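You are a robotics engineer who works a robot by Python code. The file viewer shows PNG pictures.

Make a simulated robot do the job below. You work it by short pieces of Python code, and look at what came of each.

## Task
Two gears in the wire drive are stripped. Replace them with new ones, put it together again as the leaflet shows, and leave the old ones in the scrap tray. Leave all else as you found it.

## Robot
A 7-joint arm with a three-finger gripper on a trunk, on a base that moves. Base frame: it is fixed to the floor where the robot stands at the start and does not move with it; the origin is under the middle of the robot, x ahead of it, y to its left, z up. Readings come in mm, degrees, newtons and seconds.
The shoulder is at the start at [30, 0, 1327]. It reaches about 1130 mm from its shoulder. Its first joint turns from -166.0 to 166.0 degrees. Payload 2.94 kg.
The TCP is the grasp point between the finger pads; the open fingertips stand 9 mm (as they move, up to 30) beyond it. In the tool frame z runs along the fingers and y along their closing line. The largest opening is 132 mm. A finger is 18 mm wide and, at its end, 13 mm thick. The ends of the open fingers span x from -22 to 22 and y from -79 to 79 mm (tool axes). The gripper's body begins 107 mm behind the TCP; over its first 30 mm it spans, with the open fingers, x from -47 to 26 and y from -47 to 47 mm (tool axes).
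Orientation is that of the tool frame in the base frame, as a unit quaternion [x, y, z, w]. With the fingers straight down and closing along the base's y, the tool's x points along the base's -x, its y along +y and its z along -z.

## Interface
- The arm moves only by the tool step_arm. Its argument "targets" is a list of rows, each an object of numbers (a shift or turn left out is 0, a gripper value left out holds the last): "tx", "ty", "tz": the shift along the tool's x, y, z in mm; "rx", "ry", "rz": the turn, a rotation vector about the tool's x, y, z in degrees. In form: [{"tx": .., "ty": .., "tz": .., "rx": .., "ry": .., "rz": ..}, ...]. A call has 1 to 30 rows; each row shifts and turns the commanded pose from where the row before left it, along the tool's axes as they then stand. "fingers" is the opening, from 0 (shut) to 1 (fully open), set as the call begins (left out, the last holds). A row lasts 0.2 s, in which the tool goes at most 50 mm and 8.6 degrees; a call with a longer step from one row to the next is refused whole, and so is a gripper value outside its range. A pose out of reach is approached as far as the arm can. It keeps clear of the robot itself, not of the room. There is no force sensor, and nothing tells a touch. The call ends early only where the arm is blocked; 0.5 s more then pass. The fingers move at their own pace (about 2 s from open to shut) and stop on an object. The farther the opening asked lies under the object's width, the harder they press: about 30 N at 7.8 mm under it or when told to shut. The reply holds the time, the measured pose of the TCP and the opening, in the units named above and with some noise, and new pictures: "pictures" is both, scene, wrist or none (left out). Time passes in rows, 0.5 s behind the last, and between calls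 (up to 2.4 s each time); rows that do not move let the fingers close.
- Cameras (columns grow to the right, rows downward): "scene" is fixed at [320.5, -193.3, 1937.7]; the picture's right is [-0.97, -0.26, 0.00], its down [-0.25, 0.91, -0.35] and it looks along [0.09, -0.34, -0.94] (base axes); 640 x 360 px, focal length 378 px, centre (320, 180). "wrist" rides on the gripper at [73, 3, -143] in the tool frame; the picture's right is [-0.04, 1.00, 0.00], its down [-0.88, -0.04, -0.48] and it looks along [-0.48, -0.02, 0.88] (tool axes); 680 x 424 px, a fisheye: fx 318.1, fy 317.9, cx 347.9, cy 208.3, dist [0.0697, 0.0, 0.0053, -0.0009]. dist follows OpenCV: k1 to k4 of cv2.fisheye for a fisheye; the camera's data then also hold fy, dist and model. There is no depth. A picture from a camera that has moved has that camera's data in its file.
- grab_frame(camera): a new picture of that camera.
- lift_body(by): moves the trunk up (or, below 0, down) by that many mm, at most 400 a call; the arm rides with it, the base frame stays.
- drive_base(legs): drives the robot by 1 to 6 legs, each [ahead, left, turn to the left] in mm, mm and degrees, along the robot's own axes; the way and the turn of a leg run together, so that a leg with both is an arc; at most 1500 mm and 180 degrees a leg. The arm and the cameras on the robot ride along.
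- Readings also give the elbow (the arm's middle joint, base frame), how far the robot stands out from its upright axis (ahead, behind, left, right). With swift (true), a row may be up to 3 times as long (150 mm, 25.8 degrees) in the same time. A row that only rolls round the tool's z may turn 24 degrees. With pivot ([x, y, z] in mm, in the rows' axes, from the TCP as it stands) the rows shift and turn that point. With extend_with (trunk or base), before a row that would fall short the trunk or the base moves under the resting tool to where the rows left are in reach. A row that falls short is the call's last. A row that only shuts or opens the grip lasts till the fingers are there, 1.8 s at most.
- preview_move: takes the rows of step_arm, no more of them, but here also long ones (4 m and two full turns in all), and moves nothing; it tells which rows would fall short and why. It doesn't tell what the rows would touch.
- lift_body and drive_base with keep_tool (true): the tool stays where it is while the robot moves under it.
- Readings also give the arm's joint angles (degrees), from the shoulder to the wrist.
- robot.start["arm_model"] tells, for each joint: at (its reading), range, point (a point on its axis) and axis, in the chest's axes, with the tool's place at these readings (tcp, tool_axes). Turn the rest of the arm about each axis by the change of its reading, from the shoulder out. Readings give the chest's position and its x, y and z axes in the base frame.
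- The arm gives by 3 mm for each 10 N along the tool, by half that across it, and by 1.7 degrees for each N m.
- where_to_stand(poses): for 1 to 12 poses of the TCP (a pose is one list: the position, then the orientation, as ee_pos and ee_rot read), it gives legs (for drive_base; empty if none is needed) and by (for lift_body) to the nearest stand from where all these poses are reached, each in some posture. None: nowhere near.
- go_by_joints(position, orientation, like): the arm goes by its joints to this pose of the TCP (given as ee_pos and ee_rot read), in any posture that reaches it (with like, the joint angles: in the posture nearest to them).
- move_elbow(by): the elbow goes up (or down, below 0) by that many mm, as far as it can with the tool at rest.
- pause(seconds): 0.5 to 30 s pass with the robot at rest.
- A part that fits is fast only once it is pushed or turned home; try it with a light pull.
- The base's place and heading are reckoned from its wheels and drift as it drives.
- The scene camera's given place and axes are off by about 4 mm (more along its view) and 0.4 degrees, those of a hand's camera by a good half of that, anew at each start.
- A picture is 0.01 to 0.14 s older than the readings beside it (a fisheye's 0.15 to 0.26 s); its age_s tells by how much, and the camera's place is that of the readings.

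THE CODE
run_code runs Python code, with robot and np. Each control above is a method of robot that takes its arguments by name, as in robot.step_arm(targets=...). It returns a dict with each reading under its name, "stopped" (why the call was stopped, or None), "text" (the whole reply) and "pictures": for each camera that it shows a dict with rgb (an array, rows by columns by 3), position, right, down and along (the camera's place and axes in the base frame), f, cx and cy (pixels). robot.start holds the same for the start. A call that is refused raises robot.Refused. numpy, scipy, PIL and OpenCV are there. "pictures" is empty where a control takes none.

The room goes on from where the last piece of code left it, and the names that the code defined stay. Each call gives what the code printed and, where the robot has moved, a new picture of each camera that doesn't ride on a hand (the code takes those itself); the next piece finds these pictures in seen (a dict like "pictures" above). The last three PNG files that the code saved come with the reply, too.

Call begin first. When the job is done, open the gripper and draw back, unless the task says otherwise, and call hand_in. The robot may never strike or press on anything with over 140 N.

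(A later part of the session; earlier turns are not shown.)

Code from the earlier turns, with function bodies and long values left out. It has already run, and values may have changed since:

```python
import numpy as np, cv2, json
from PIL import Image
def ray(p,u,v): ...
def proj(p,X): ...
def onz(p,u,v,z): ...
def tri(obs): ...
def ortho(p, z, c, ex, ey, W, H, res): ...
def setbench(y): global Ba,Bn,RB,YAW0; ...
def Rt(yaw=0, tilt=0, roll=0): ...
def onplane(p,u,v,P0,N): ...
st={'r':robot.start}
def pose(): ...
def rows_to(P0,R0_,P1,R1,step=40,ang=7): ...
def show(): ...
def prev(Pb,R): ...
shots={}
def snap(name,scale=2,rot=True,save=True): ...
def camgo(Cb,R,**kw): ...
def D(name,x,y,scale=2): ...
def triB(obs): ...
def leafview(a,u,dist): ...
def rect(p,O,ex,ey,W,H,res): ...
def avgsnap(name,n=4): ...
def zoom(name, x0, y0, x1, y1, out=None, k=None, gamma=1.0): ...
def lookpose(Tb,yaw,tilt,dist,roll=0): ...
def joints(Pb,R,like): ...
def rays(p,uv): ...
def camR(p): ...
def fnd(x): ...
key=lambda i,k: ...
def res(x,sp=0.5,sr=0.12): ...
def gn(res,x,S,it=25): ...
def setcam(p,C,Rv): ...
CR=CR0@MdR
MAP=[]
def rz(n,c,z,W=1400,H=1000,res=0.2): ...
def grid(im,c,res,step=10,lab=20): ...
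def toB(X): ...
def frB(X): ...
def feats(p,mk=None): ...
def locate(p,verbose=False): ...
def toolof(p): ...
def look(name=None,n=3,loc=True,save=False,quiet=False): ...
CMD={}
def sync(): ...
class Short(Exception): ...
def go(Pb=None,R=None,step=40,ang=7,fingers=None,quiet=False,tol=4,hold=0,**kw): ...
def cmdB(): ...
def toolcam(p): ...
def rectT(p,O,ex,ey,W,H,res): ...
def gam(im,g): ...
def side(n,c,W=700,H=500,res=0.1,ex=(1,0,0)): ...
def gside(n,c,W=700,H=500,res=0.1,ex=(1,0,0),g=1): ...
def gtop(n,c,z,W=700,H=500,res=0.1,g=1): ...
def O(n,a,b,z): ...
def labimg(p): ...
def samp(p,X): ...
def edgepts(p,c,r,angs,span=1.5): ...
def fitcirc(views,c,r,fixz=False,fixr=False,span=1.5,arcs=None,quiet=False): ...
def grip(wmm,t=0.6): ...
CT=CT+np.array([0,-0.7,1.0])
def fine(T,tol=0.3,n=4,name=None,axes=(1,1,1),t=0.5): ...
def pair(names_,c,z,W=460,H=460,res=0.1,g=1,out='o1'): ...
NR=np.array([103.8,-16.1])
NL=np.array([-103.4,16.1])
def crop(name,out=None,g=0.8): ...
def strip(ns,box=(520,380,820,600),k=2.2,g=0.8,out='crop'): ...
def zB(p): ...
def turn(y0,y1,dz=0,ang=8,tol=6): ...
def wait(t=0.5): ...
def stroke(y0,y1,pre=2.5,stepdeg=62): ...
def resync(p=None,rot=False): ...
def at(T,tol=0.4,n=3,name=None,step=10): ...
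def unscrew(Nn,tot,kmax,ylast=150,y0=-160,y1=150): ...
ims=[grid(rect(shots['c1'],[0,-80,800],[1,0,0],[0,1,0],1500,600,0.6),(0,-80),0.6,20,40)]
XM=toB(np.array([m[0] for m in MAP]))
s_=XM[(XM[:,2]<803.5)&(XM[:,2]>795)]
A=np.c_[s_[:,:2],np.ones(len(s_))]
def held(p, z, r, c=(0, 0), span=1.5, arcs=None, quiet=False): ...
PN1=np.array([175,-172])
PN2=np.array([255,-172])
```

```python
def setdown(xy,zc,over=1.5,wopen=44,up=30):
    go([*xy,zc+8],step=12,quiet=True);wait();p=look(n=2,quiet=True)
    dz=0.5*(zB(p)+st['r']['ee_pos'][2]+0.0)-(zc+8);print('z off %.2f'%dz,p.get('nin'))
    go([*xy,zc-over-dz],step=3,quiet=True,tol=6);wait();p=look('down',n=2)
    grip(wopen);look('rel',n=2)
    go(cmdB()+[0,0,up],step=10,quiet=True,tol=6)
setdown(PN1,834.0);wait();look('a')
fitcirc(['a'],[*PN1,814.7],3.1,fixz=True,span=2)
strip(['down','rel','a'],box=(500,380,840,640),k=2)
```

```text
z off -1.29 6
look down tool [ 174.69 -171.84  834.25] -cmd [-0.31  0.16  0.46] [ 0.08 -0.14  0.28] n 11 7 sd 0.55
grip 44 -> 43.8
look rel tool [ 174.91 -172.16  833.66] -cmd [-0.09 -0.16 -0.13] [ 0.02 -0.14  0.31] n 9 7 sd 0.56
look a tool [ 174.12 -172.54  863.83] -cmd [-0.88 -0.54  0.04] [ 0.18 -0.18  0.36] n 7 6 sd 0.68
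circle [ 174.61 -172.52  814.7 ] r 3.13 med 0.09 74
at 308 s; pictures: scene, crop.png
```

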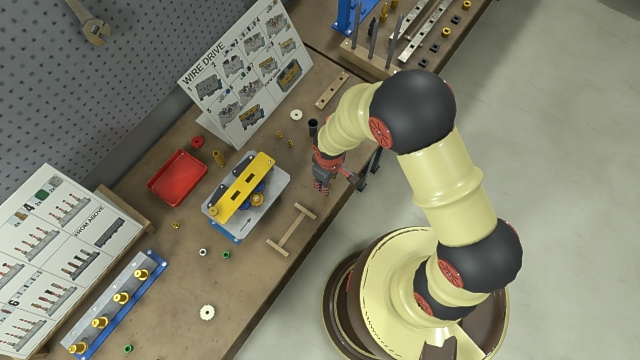

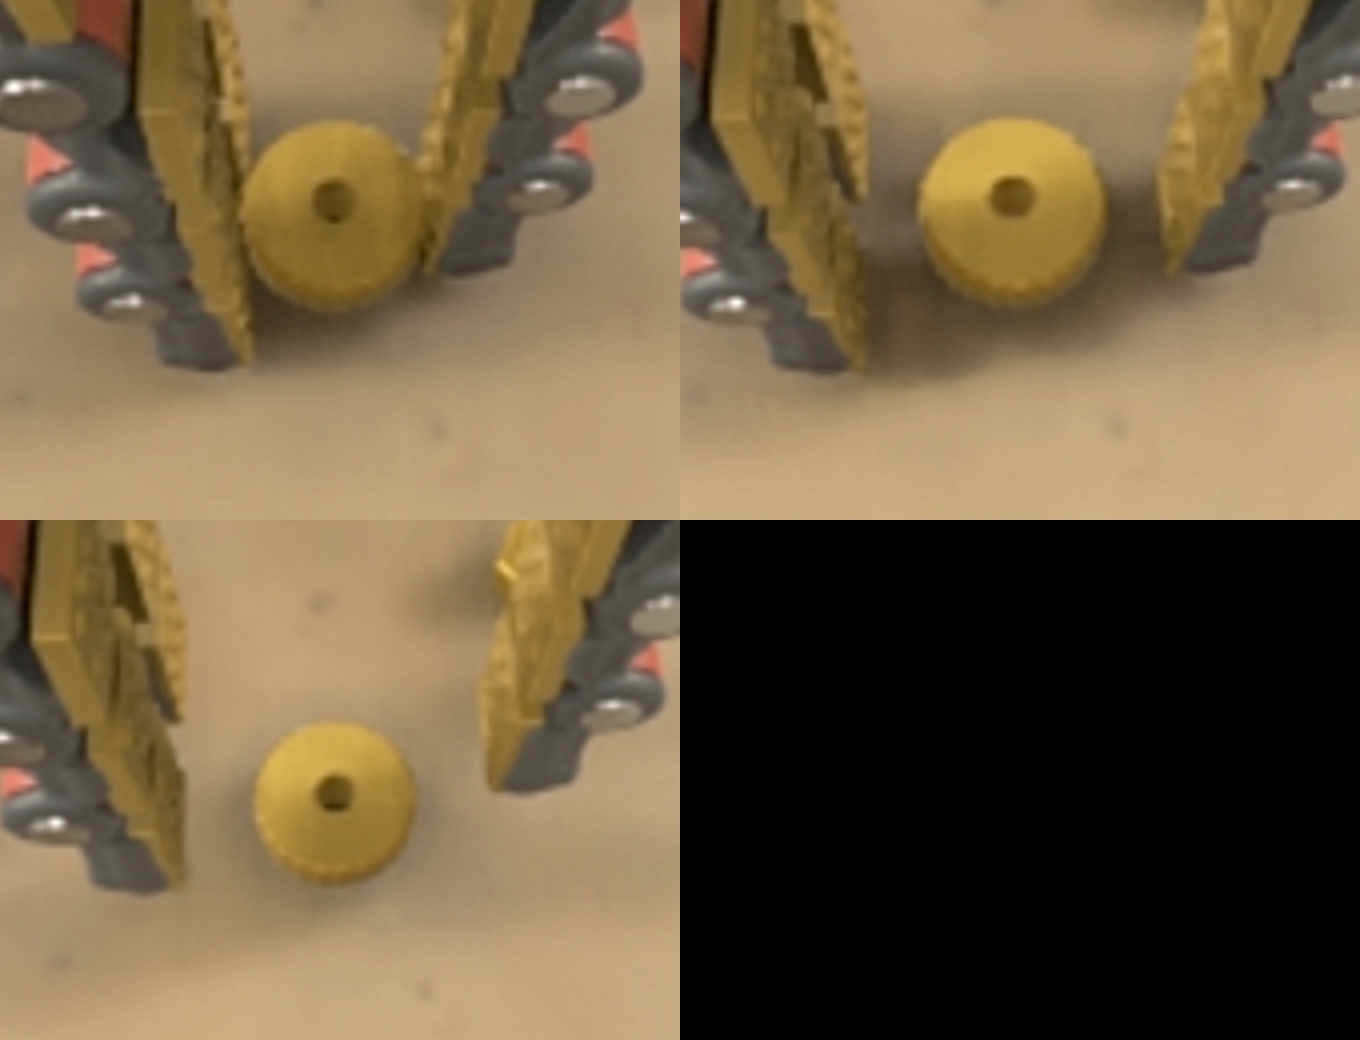

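```python
go([*PN1,1000],step=30);go([*NL,1000]);wait();resync()
go([*NL,985]);print(st['r']['joint angles'])
tot=0
grip(40);turn(0,-145,ang=8.5)
at([*NL,975],n=2);at([*NL,964.5],name='a')
free,y=stroke(-145,165);tot+=y+145
look('b');strip(['a','b'])
```

```text
go [ 175. -172. 1000.] err [ 0.58  0.26 -1.3 ] [ 0.02 -0.11  0.28] w 43.8 j [0.0, 35.4, -20.5] t 309.5
go [-103.4   16.1 1000. ] err [ 0.51 -1.31 -1.8 ] [ 0.02 -0.11  0.17] w 43.8 j [-0.1, 46.0, 13.7] t 312.5
look None tool [-103.74   14.8   999.17] -cmd [-0.34 -1.3  -0.83] [ 0.03 -0.12  0.28] n 116 110 sd 0.27
go [-103.4   16.1  985. ] err [ 0.11  0.04 -1.6 ] [ 0.13 -0.09  0.17] w 43.8 j [-0.1, 44.6, 13.6] t 314.2
[6.9, 19.1, 24.9, 91.1, -0.1, 44.6, 13.6]
grip 40 -> 39.6
  fine err [-1.06 -0.27 -0.55] n 46 sd 0.50
  fine err [-0.02 -0.05  0.28] n 40 sd 0.54
  fine err [-0.04  0.16 -0.6 ] n 32 sd 0.57
  fine err [ 0.01 -0.16  0.03] n 33 sd 0.63
grip 16 -> 25.5
  yaw -83 rise 0.39 read -0.8 [-104.17   15.89  964.12] w 25.5 12
  yaw -21 rise 0.66 read -1.5 [-103.51   15.59  964.39] w 25.5 50
  yaw 41 rise 0.65 read -0.3 [-103.18   16.29  964.38] w 25.5 69
  yaw 103 rise 0.72 read -0.1 [-103.43   16.81  964.45] w 25.5 15
  yaw 165 rise 1.24 read -0.4 [-103.36   16.18  964.98] w 25.5 16
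look b tool [-103.55   16.24  964.94] -cmd [-0.14 -0.02 -0.39] [0.14 0.   0.13] n 21 18 sd 0.54
at 340 s; pictures: scene, crop.png
```

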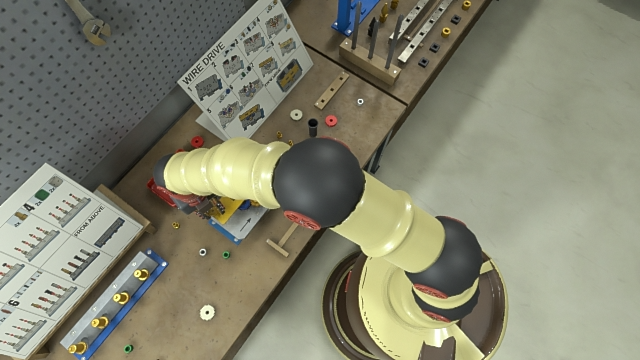

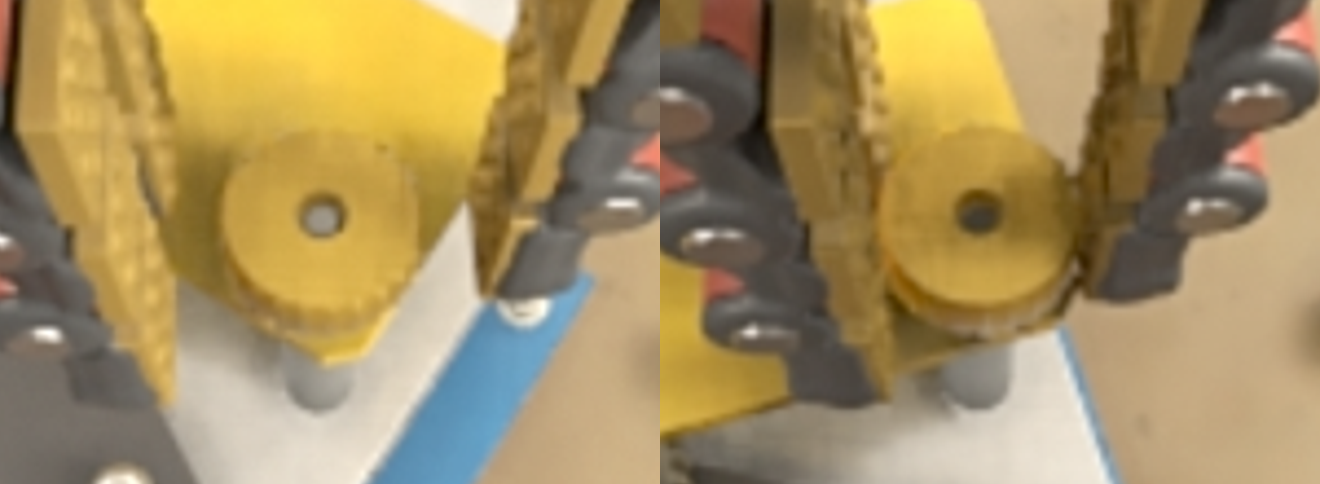

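```python
free,tot,y=unscrew(NL,tot,4,ylast=165,y0=-145,y1=165)
look('b');strip(['a','b'])
```

```text
grip 40 -> 39.7
  fine err [-0.21 -0.68  1.17] n 37 sd 0.54
OFF [ 0.6  -1.42 -3.83] [-0.15  0.05  0.04] clock: 351.6
ee_pos: [666.1, -380.9, 962.7]
ee_rot: [0.992, 0.123, -0.001, -0.001]
width: 39.7
joint angles: [6.9, 19.2, 28.9, 89.2, 0.2, 42.6, 158.6]
elbow: [353.4, -341.4, 1509.4]
joints allow a turn about the tool's z of: [10.0, -330.0]
trunk travel left (down, up): [-245.0, 295.0]
robot x, y, heading: [56.6, -308.2, -0.2]
stands out: [705.0, 270.0, 270.0, 270.0]
chest position: [64.7, -309.7, 1180.4]
chest axes: [[1.0, -0.0036, -0.0049], [0.0036, 1.0, -0.0004], [0.0049, 0.0004, 1.0]]
Traceback (most recent call last):
  File "code36", line 11, in unscrew
    at([*Nn,964.5+tot/360],tol=0.5,n=2)
    ~~^^^^^^^^^^^^^^^^^^^^^^^^^^^^^^^^^
  File "code36", line 3, in at
    go(T,step=step,quiet=True,tol=6);p=fine(T,tol=tol,n=n,name=name)
                                       ~~~~^^^^^^^^^^^^^^^^^^^^^^^^^
  File "code26", line 10, in fine
    go(cmdB()+e,quiet=True)
    ~~^^^^^^^^^^^^^^^^^^^^^
  File "code22", line 71, in go
    print('OFF',e,er,r['text']);raise Short()
                                ^^^^^^^^^^^^^
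Short
at 352 s; pictures: scene
```

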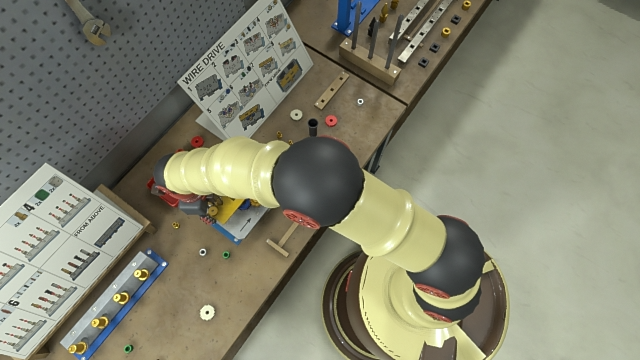

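```python
go.__defaults__=(None,None,40,7,None,False,6,0)
resync()
free,tot,y=unscrew(NL,tot,4,ylast=-145,y0=-145,y1=165)
look('b');strip(['a','b'])
```

```text
look None tool [-103.86   15.59  964.91] -cmd [-0.25  0.17 -1.62] [-0.21  0.05  0.11] n 50 34 sd 0.57
grip 40 -> 39.7
  fine err [-0.05 -0.29 -0.41] n 34 sd 0.59
grip 16 -> 25.5
  yaw -83 rise -0.02 read -0.7 [-103.84   16.18  966.02] w 25.5 12
  yaw -21 rise 0.71 read -0.5 [-103.81   15.78  966.75] w 25.5 54
  yaw 41 rise 0.67 read -0.4 [-103.48   15.95  966.71] w 25.5 71
  yaw 103 rise 0.64 read 0.4 [-103.26   16.22  966.68] w 25.5 17
  yaw 165 rise 0.93 read 0.6 [-103.37   16.52  966.97] w 25.5 17
total 620 False
grip 40 -> 39.4
  fine err [-0.4  -0.02  0.61] n 36 sd 0.52
  fine err [0.69 0.32 0.48] n 35 sd 0.56
grip 16 -> 25.9
  yaw -83 rise 0.36 read -1.0 [-103.7    15.57  966.43] w 25.9 13
  yaw -21 rise 0.64 read -1.5 [-103.61   15.67  966.7 ] w 25.9 50
  yaw 41 rise 0.63 read -1.3 [-103.21   16.06  966.7 ] w 25.9 69
  yaw 103 rise 0.67 read -0.1 [-103.52   16.45  966.74] w 25.9 15
  yaw 165 rise 1.00 read 0.1 [-103.46   16.42  967.07] w 25.9 19
total 930 False
grip 40 -> 39.6
  fine err [-0.4  -0.42  0.71] n 38 sd 0.54
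  fine err [-0.28 -0.49  0.27] n 38 sd 0.52
grip 16 -> 25.6
  yaw -83 rise -0.13 read -0.1 [-103.86   15.73  967.05] w 25.6 14
  yaw -21 rise 0.56 read -0.5 [-103.57   15.69  967.74] w 25.6 53
  yaw 41 rise 2.74 read 1.0 [-103.44   15.32  969.92] w 25.6 62
total 1116.0 True
look b tool [-103.44   15.29  969.91] -cmd [-0.32 -1.31  0.08] [ 0.2  -0.29 -0.3 ] n 76 71 sd 0.42
at 419 s; pictures: scene, crop.png
```

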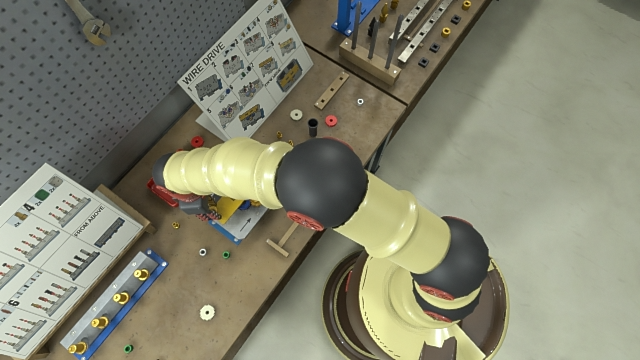

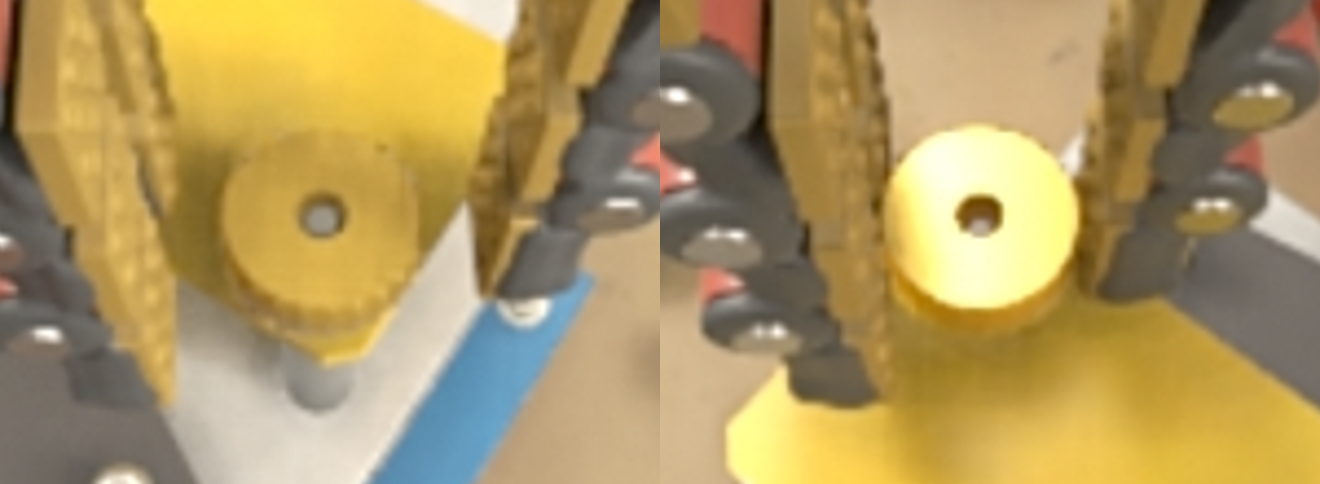

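```python
go(cmdB()+[0,0,22],step=5);go([-103,0,1005],Rt(0));wait();look('a')
go([*PN2,1005]);go([*PN2,870],step=30)
setdown(PN2,833.9);wait();look('b')
fitcirc(['b'],[*PN2,814.7],3.1,fixz=True,span=2)
go([215,-172,900]);wait();look('c',save=True)
```

```text
go [-103.12   16.59  991.83] err [-0.43 -1.73 -3.03] [ 0.12 -0.2  -0.29] w 25.6 j [-0.4, 45.5, -26.5] t 420.6
go [-103.   -0. 1005.] err [-0.5   0.43 -2.  ] [-0.32 -0.18 -0.19] w 25.6 j [-0.1, 46.2, 14.5] t 422.2
look a tool [-104.19   -0.36 1004.59] -cmd [-1.19 -0.36 -0.41] [-0.27 -0.16 -0.06] n 101 94 sd 0.28
go [ 255. -172. 1005.] err [-1.23  0.14  0.  ] [-0.2  -0.15  0.03] w 25.6 j [-0.4, 38.2, -29.5] t 425.3
go [ 255. -172.  870.] err [ 0.32  2.24 -1.8 ] [-0.23 -0.04  0.03] w 25.6 j [-0.5, 22.9, -29.3] t 427.5
z off -0.26 6
look down tool [ 253.07 -172.44  833.58] -cmd [-1.93 -0.44  0.92] [-0.3  -0.07  0.02] n 7 7 sd 0.65
grip 44 -> 43.5
look rel tool [ 254.08 -172.46  831.85] -cmd [-0.92 -0.46 -0.81] [-0.4  -0.09  0.03] n 5 None sd 9.00
look b tool [ 253.45 -173.06  862.29] -cmd [-1.55 -1.06 -0.37] [-0.29 -0.08  0.  ] n 3 None sd 9.00
circle [ 252.67 -173.11  814.7 ] r 3.16 med 0.10 74
go [ 215. -172.  900.] err [-0.08 -0.45 -1.7 ] [-0.3  -0.29 -0.19] w 43.5 j [-0.6, 24.9, -24.4] t 435.2
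look c tool [ 213.38 -171.62  898.7 ] -cmd [-1.62  0.38 -1.3 ] [-0.23  0.08  0.13] n 9 8 sd 0.79
at 436 s; pictures: scene, c.png
```

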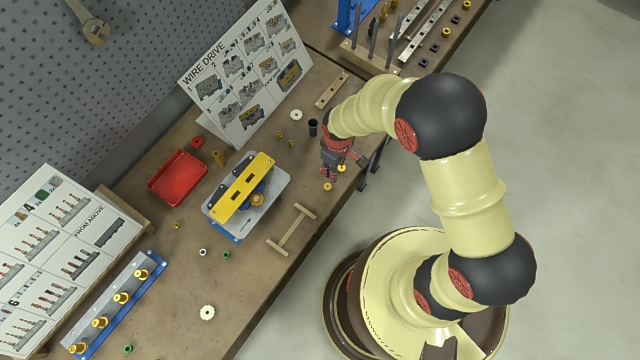

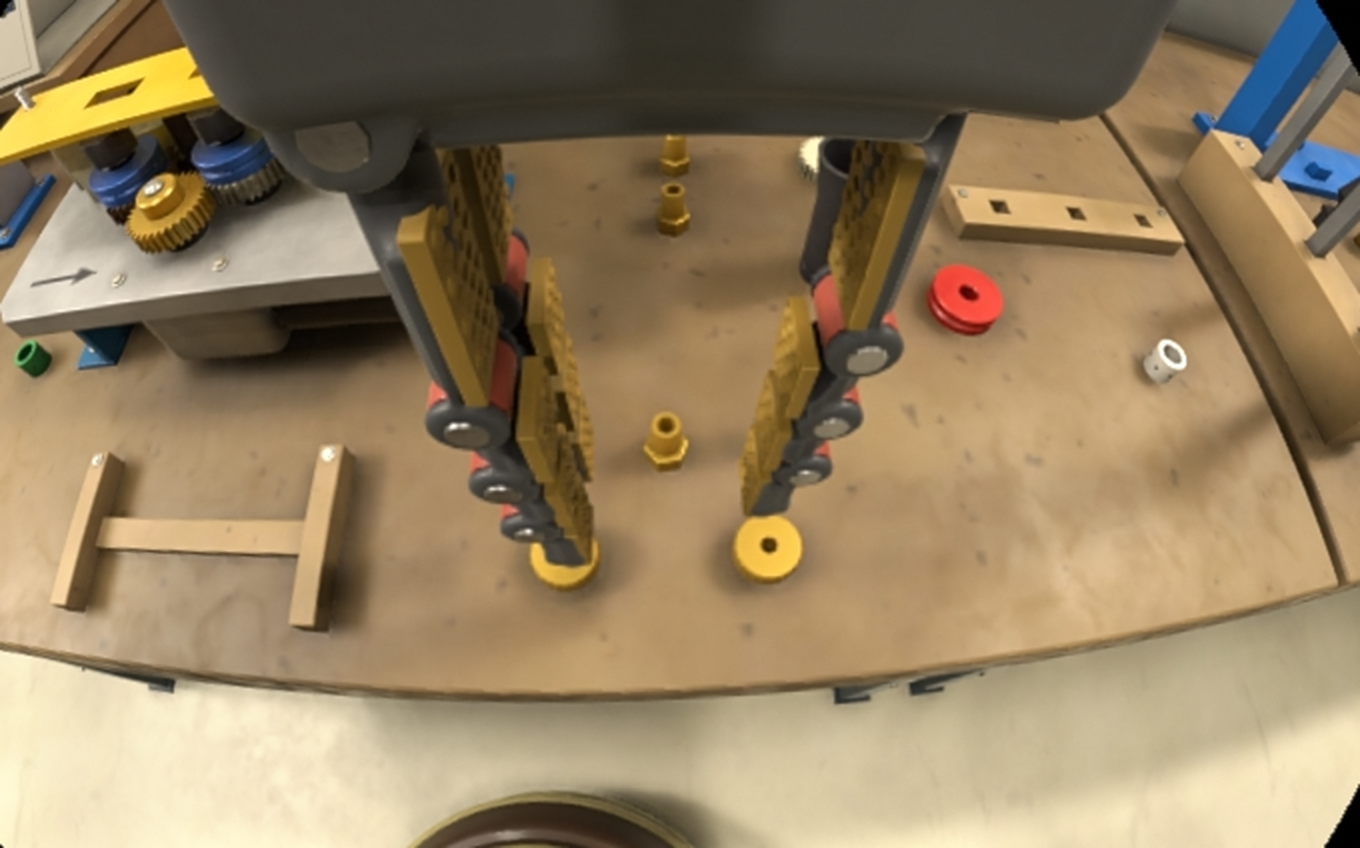

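```python
go([215,-172,1000]);grip(110);go([0,-165,960]);wait();look('h0')
go([0,-165,960],Rt(-90));wait();look('h1')
go([0,-100,1010]);go([0,0,1000]);wait();look('k0',save=True)
go([40,0,1000],Rt(-90,-20));wait();look('k1')
go([-40,0,1000],Rt(-90,-20));wait();look('k2')
go([0,0,1000],Rt(-90));
Image.fromarray(np.vstack([grid(rz(n,(0,-160),815,1300,600,0.15),(0,-160),0.15) for n in ('h0','h1')])).save('o1.png')
```

```text
go [ 215. -172. 1000.] err [-0.91 -1.63 -0.5 ] [-0.09 -0.13 -0.08] w 43.5 j [-0.2, 37.2, -25.0] t 436.7
grip 110 -> 109.6
go [  -0. -165.  960.] err [-2.21  0.51 -0.7 ] [-0.11 -0.02 -0.19] w 109.6 j [-0.1, 30.7, 5.8] t 440.9
look h0 tool [  -2.28 -164.56  959.94] -cmd [-2.28  0.44 -0.06] [-0.05 -0.15 -0.01] n 63 59 sd 0.33
go [  -0. -165.  960.] err [-1.56  0.23 -0.8 ] [ 0.28 -0.19 -0.45] w 109.6 j [-0.3, 30.2, 96.1] t 444.4
look h1 tool [  -1.73 -164.    958.94] -cmd [-1.73  1.   -1.06] [ 0.25 -0.29 -0.21] n 102 97 sd 0.46
go [   0. -100. 1010.] err [-0.74  0.08 -0.3 ] [ 0.03 -0.16 -0.13] w 109.6 j [-0.1, 40.2, 94.9] t 446.0
go [   0.    0. 1000.] err [ 0.78 -0.75 -1.5 ] [ 0.12 -0.22 -0.13] w 109.6 j [-0.1, 44.4, 93.9] t 447.8
look k0 tool [ -0.23  -0.64 998.69] -cmd [-0.23 -0.64 -1.31] [ 0.13 -0.2  -0.08] n 69 59 sd 0.51
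go [  40.   -0. 1000.] err [ 2.3   0.12 -1.4 ] [-0.02 -0.2  -0.52] w 109.6 j [25.9, 50.1, 62.4] t 450.0
look k1 tool [ 41.29   0.12 999.02] -cmd [ 1.29  0.12 -0.98] [-0.19 -0.12 -0.31] n 80 72 sd 0.38
go [ -40.    0. 1000.] err [-0.18  1.38 -1.5 ] [-0.06 -0.56 -0.16] w 109.6 j [27.3, 47.0, 69.4] t 451.3
look k2 tool [-39.6    0.94 999.28] -cmd [ 0.4   0.94 -0.72] [-0.16 -0.21 -0.34] n 47 41 sd 0.46
go [   0.    0. 1000.] err [-0.87  0.76 -1.  ] [ 0.    0.   -0.13] w 109.6 j [0.0, 44.4, 93.7] t 453.3
at 453 s; pictures: scene, k0.png, o1.png
```

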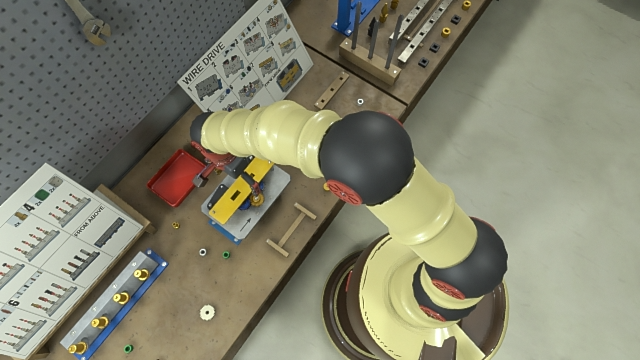

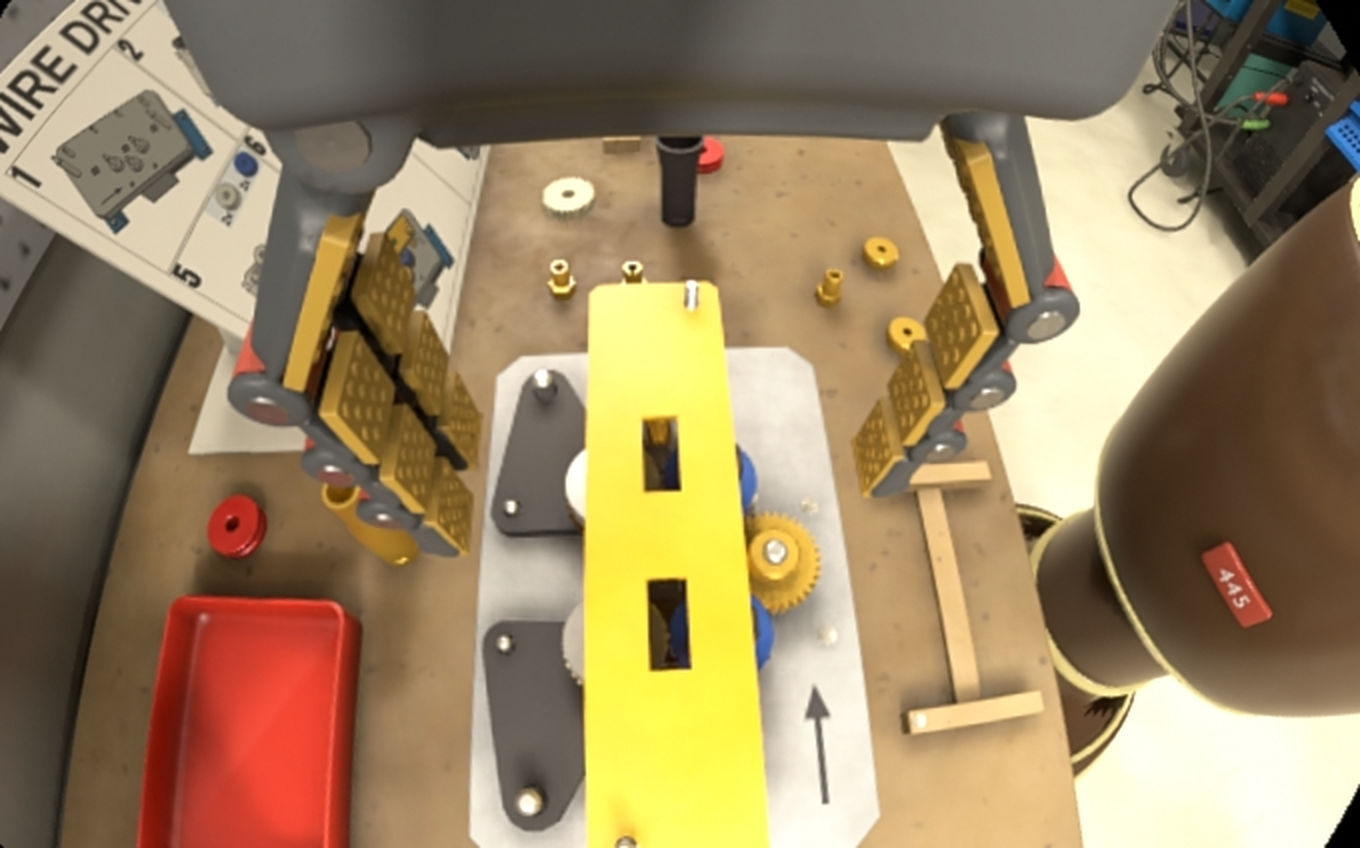

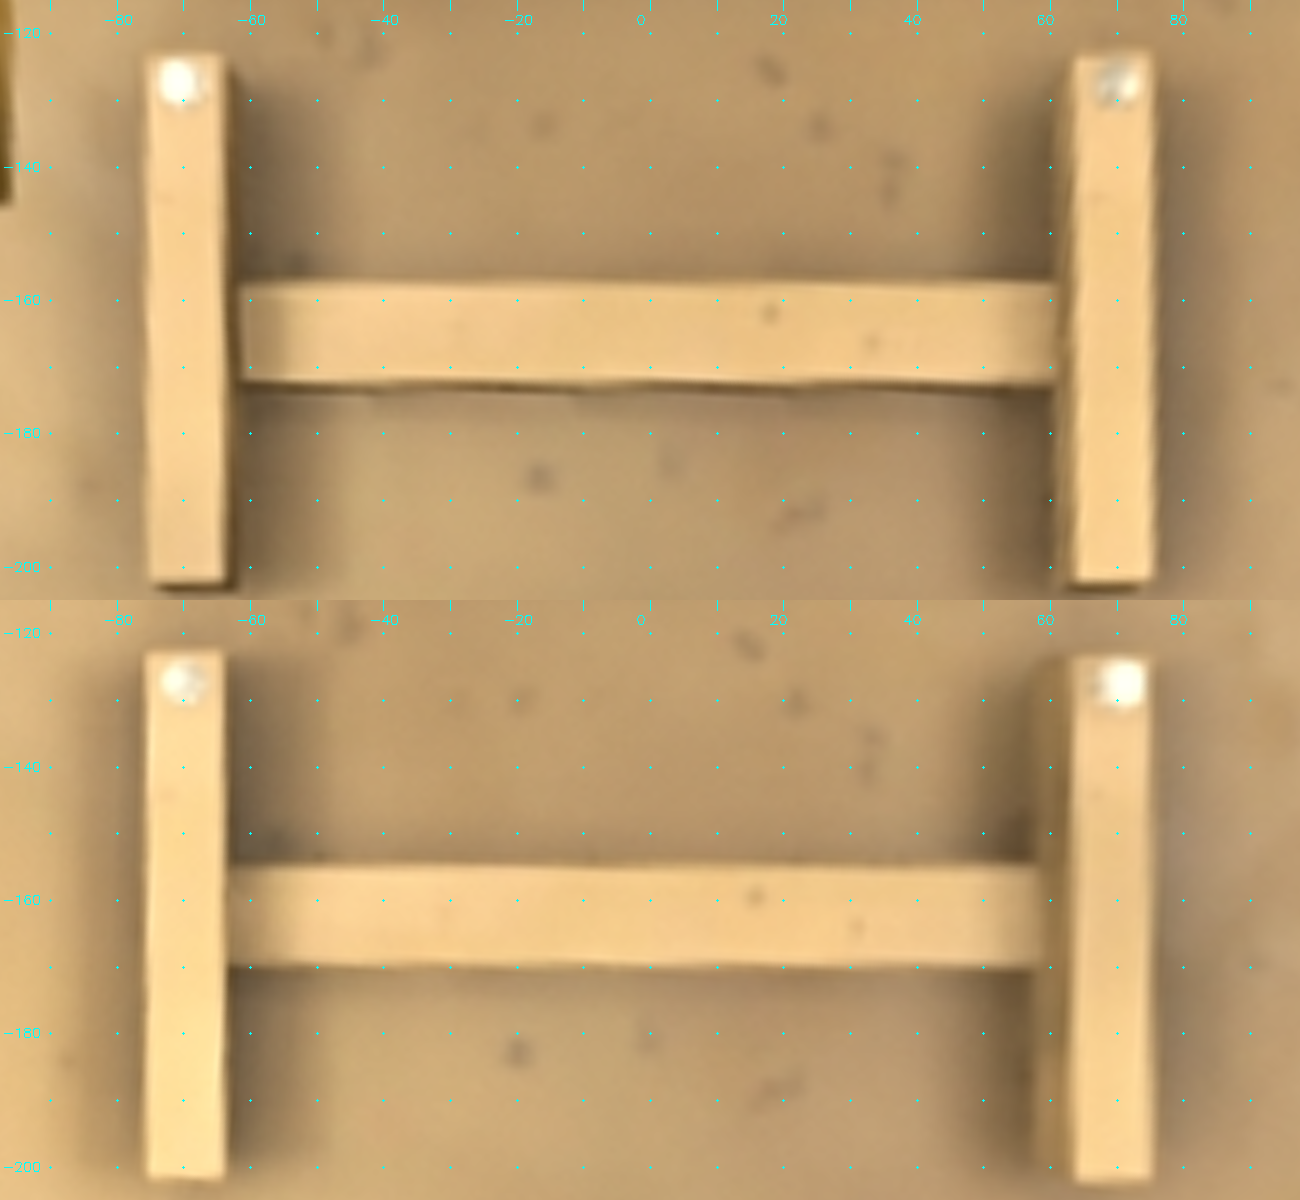

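```python
grip(72);resync()
at([0.2,0,975],n=2);at([0.2,0,953.0],name='a',n=4,tol=0.35)
grip(44);p=look('cov0')
strip(['a','cov0'],box=(400,250,940,848),k=1.3)
```

```text
grip 72 -> 71.4
look None tool [  -0.57   -0.88 1000.21] -cmd [-0.57 -0.88  0.21] [-0.06 -0.11 -0.09] n 53 44 sd 0.52
  fine err [ 0.24 -0.02  0.63] n 52 sd 0.46
  fine err [-0.04 -0.36  0.45] n 53 sd 0.49
  fine err [-0.01  0.66 -0.57] n 44 sd 0.48
  fine err [-0.12 -0.48  0.05] n 50 sd 0.46
  fine err [-0.09 -0.54  0.08] n 50 sd 0.45
  fine err [-0.1   0.88  0.27] n 46 sd 0.47
grip 44 -> 55.5
look cov0 tool [ -0.22  -0.23 952.47] -cmd [-0.52  0.65 -0.26] [-0.11 -0.07 -0.08] n 57 46 sd 0.45
at 464 s; pictures: scene, crop.png
```

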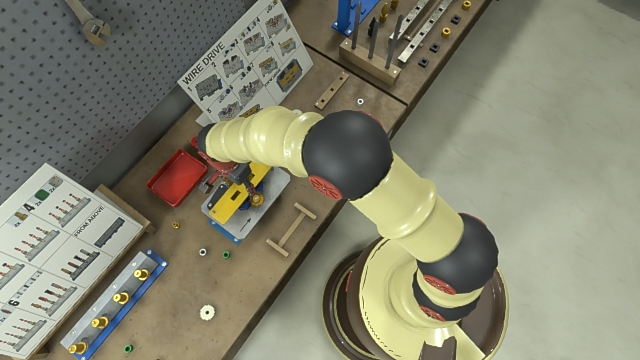

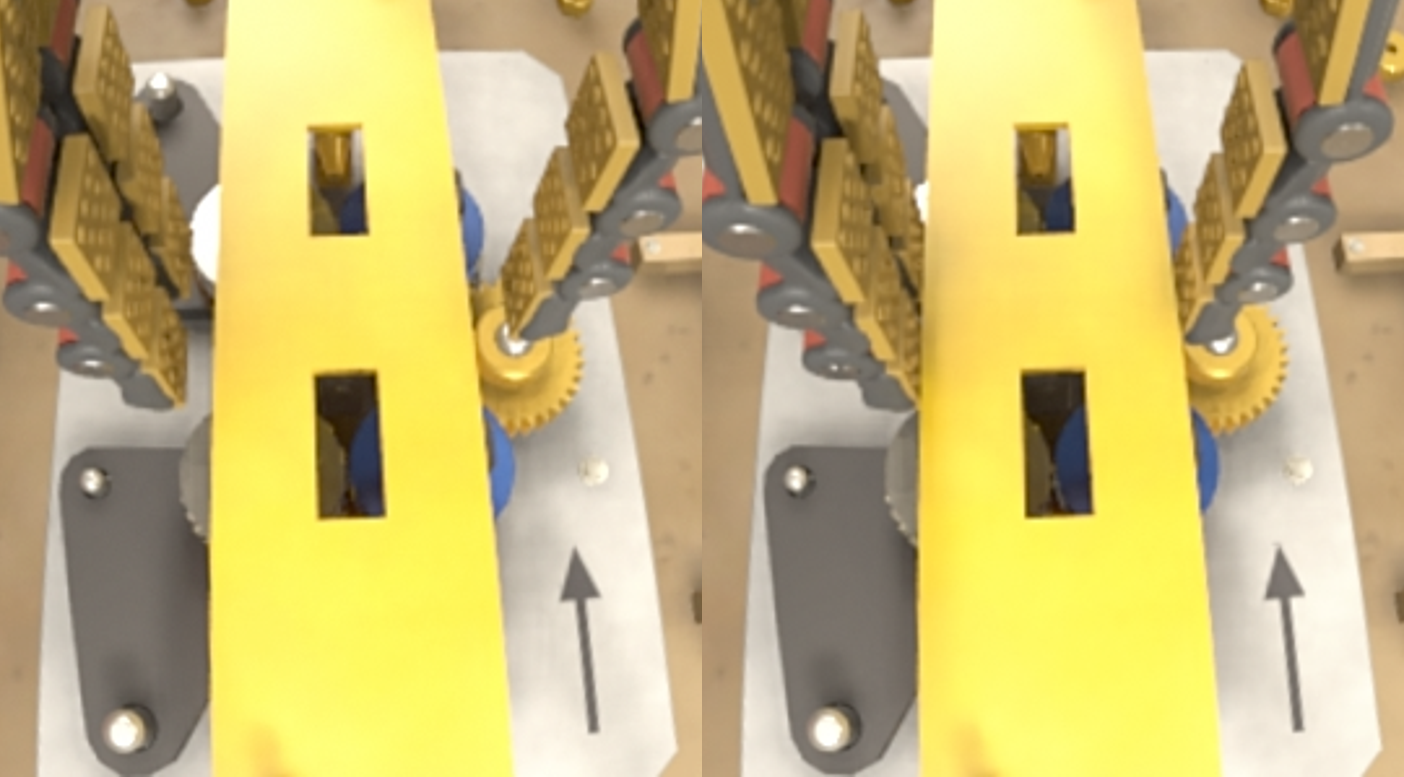

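```python
go(cmdB()+[-0.3,0.5,4],step=1.5);wait();look('cov1')
go(cmdB()+[0,0,14],step=2);wait();look('cov2',save=True)
strip(['cov0','cov2'],box=(400,150,940,848),k=1.3)
```

```text
go [ -0.    -0.38 956.73] err [-0.36  1.23 -1.03] [-0.07 -0.09 -0.13] w 55.5 j [0.0, 40.1, 93.9] t 465.1
look cov1 tool [ -0.61   0.21 956.2 ] -cmd [-0.61  0.59 -0.53] [-0.13 -0.09 -0.09] n 61 51 sd 0.45
go [ -0.    -0.38 970.73] err [-0.25  0.09 -1.03] [-0.07 -0.09 -0.13] w 55.5 j [0.0, 41.6, 93.8] t 467.2
look cov2 tool [ -0.39   0.18 970.79] -cmd [-0.39  0.55  0.07] [-0.13 -0.04 -0.08] n 57 49 sd 0.47
at 468 s; pictures: scene, cov2.png, crop.png
```

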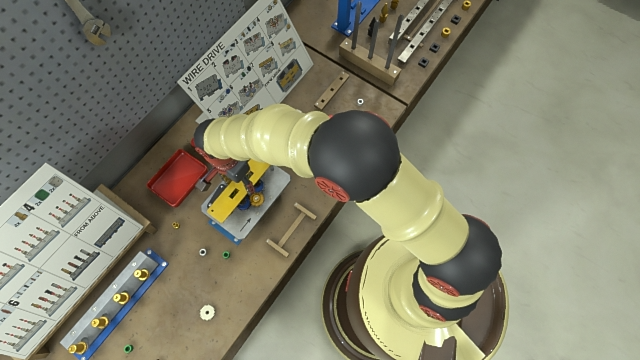

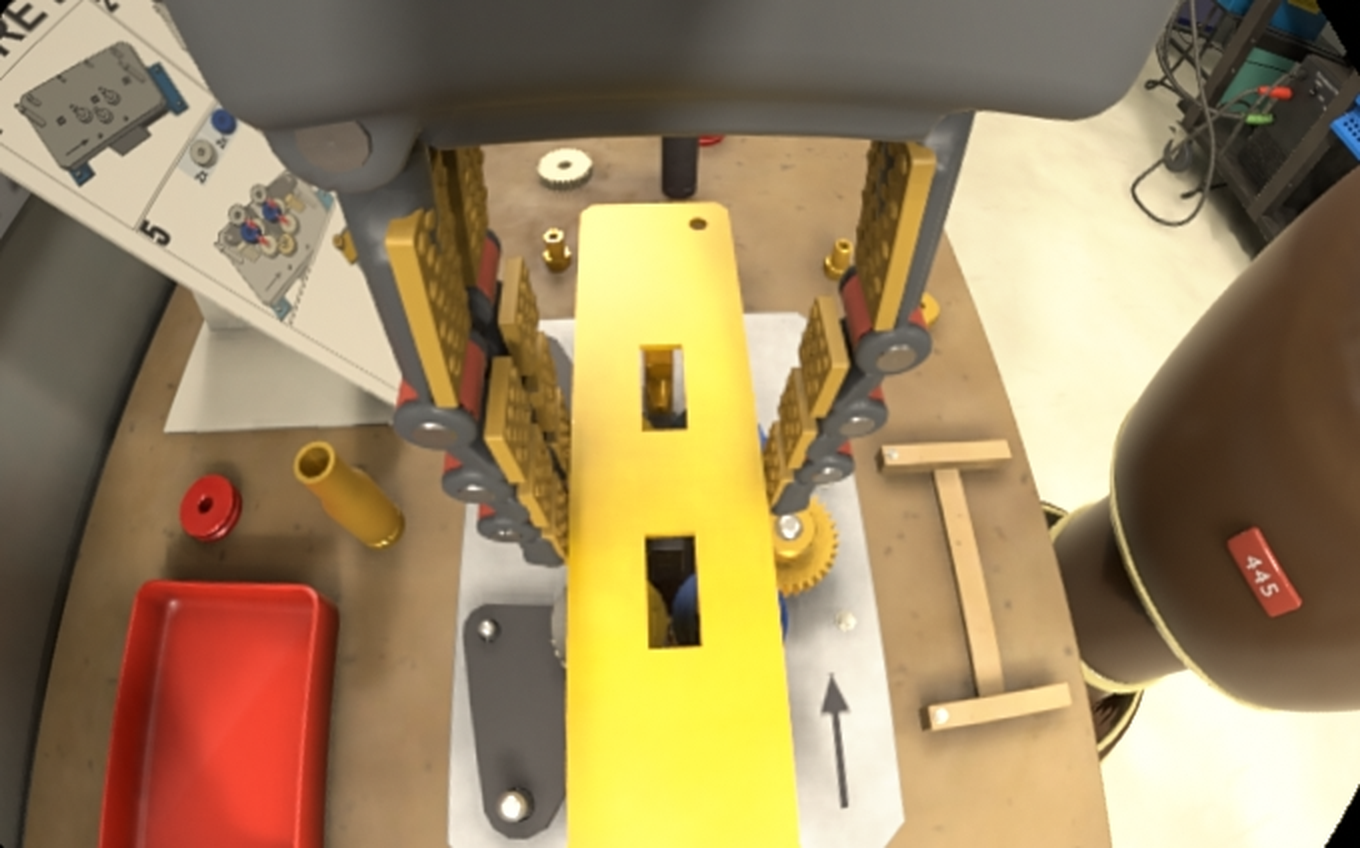

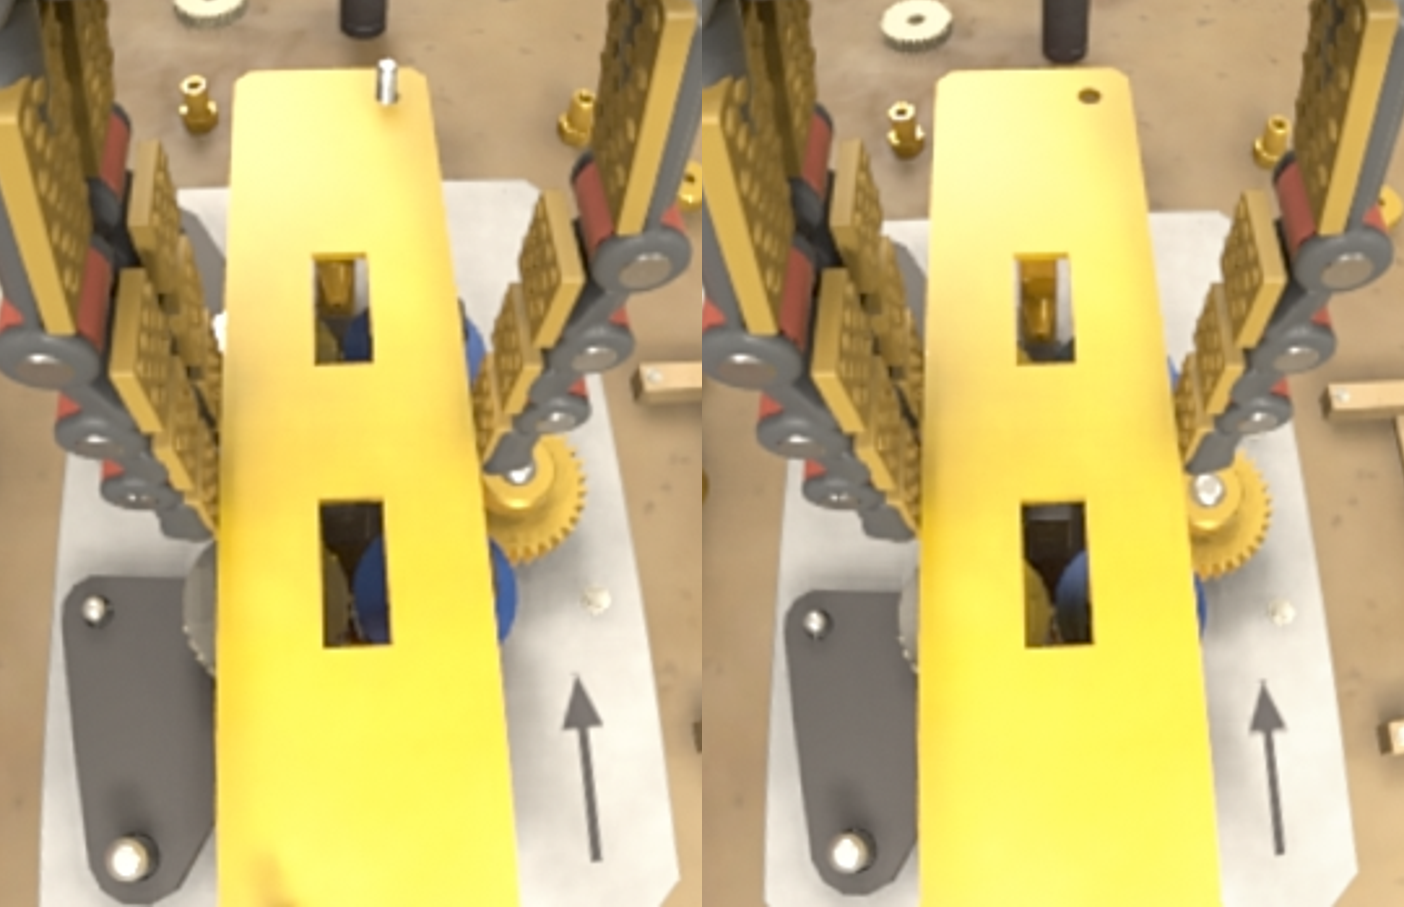

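```python
go([0,0,995],step=10);go([0,-163,995],step=25);go([0,-163,860],step=20)
wait();p=look();CMD['P']=p['tool'][0].copy()
setdown([0,-163],838.9,over=1.5,wopen=70,up=35);wait();look('a')
go([0,-163,1000],step=30);grip(132);go([0,-45,990],Rt(0));wait();look('q0',n=4,save=True)
strip(['down','a'],box=(400,150,940,848),k=1.3)
```

```text
go [  0.   0. 995.] err [ 0.88  1.22 -0.9 ] [-0.07 -0.09 -0.13] w 55.5 j [0.0, 44.2, 93.8] t 468.9
go [  -0. -163.  995.] err [-0.16  0.15 -1.2 ] [-0.07 -0.09 -0.13] w 55.5 j [0.0, 35.4, 95.4] t 471.4
go [  -0. -163.  860.] err [-0.05  2.12 -1.7 ] [-0.07 -0.09 -0.13] w 55.5 j [-0.1, 17.9, 95.4] t 473.2
look None tool [  -0.97 -163.55  861.37] -cmd [-0.97 -0.55  1.37] [-0.16 -0.12 -0.1 ] n 37 36 sd 0.67
z off -0.98 19
look down tool [   0.78 -162.47  839.41] -cmd [0.78 0.53 1.03] [-0.07 -0.2  -0.08] n 16 12 sd 0.57
grip 70 -> 70.0
look rel tool [   0.06 -161.82  837.51] -cmd [ 0.06  1.18 -0.87] [-0.18 -0.17 -0.11] n 13 9 sd 0.56
look a tool [   0.61 -161.46  872.79] -cmd [ 0.61  1.54 -0.59] [-0.22 -0.23 -0.11] n 50 47 sd 0.55
go [  -0. -163. 1000.] err [ 0.26  1.6  -1.8 ] [-0.13 -0.19 -0.2 ] w 70.0 j [-0.2, 36.1, 95.6] t 481.7
grip 132 -> 132.0
go [  0. -45. 990.] err [ 1.16  2.33 -2.6 ] [ 0.25 -0.07  0.05] w 132.0 j [-0.1, 40.3, 3.9] t 486.8
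look q0 tool [  0.5  -44.02 988.53] -cmd [ 0.5   0.98 -1.47] [ 0.22 -0.1   0.01] n 159 149 sd 0.21
at 487 s; pictures: scene, q0.png, crop.png
```

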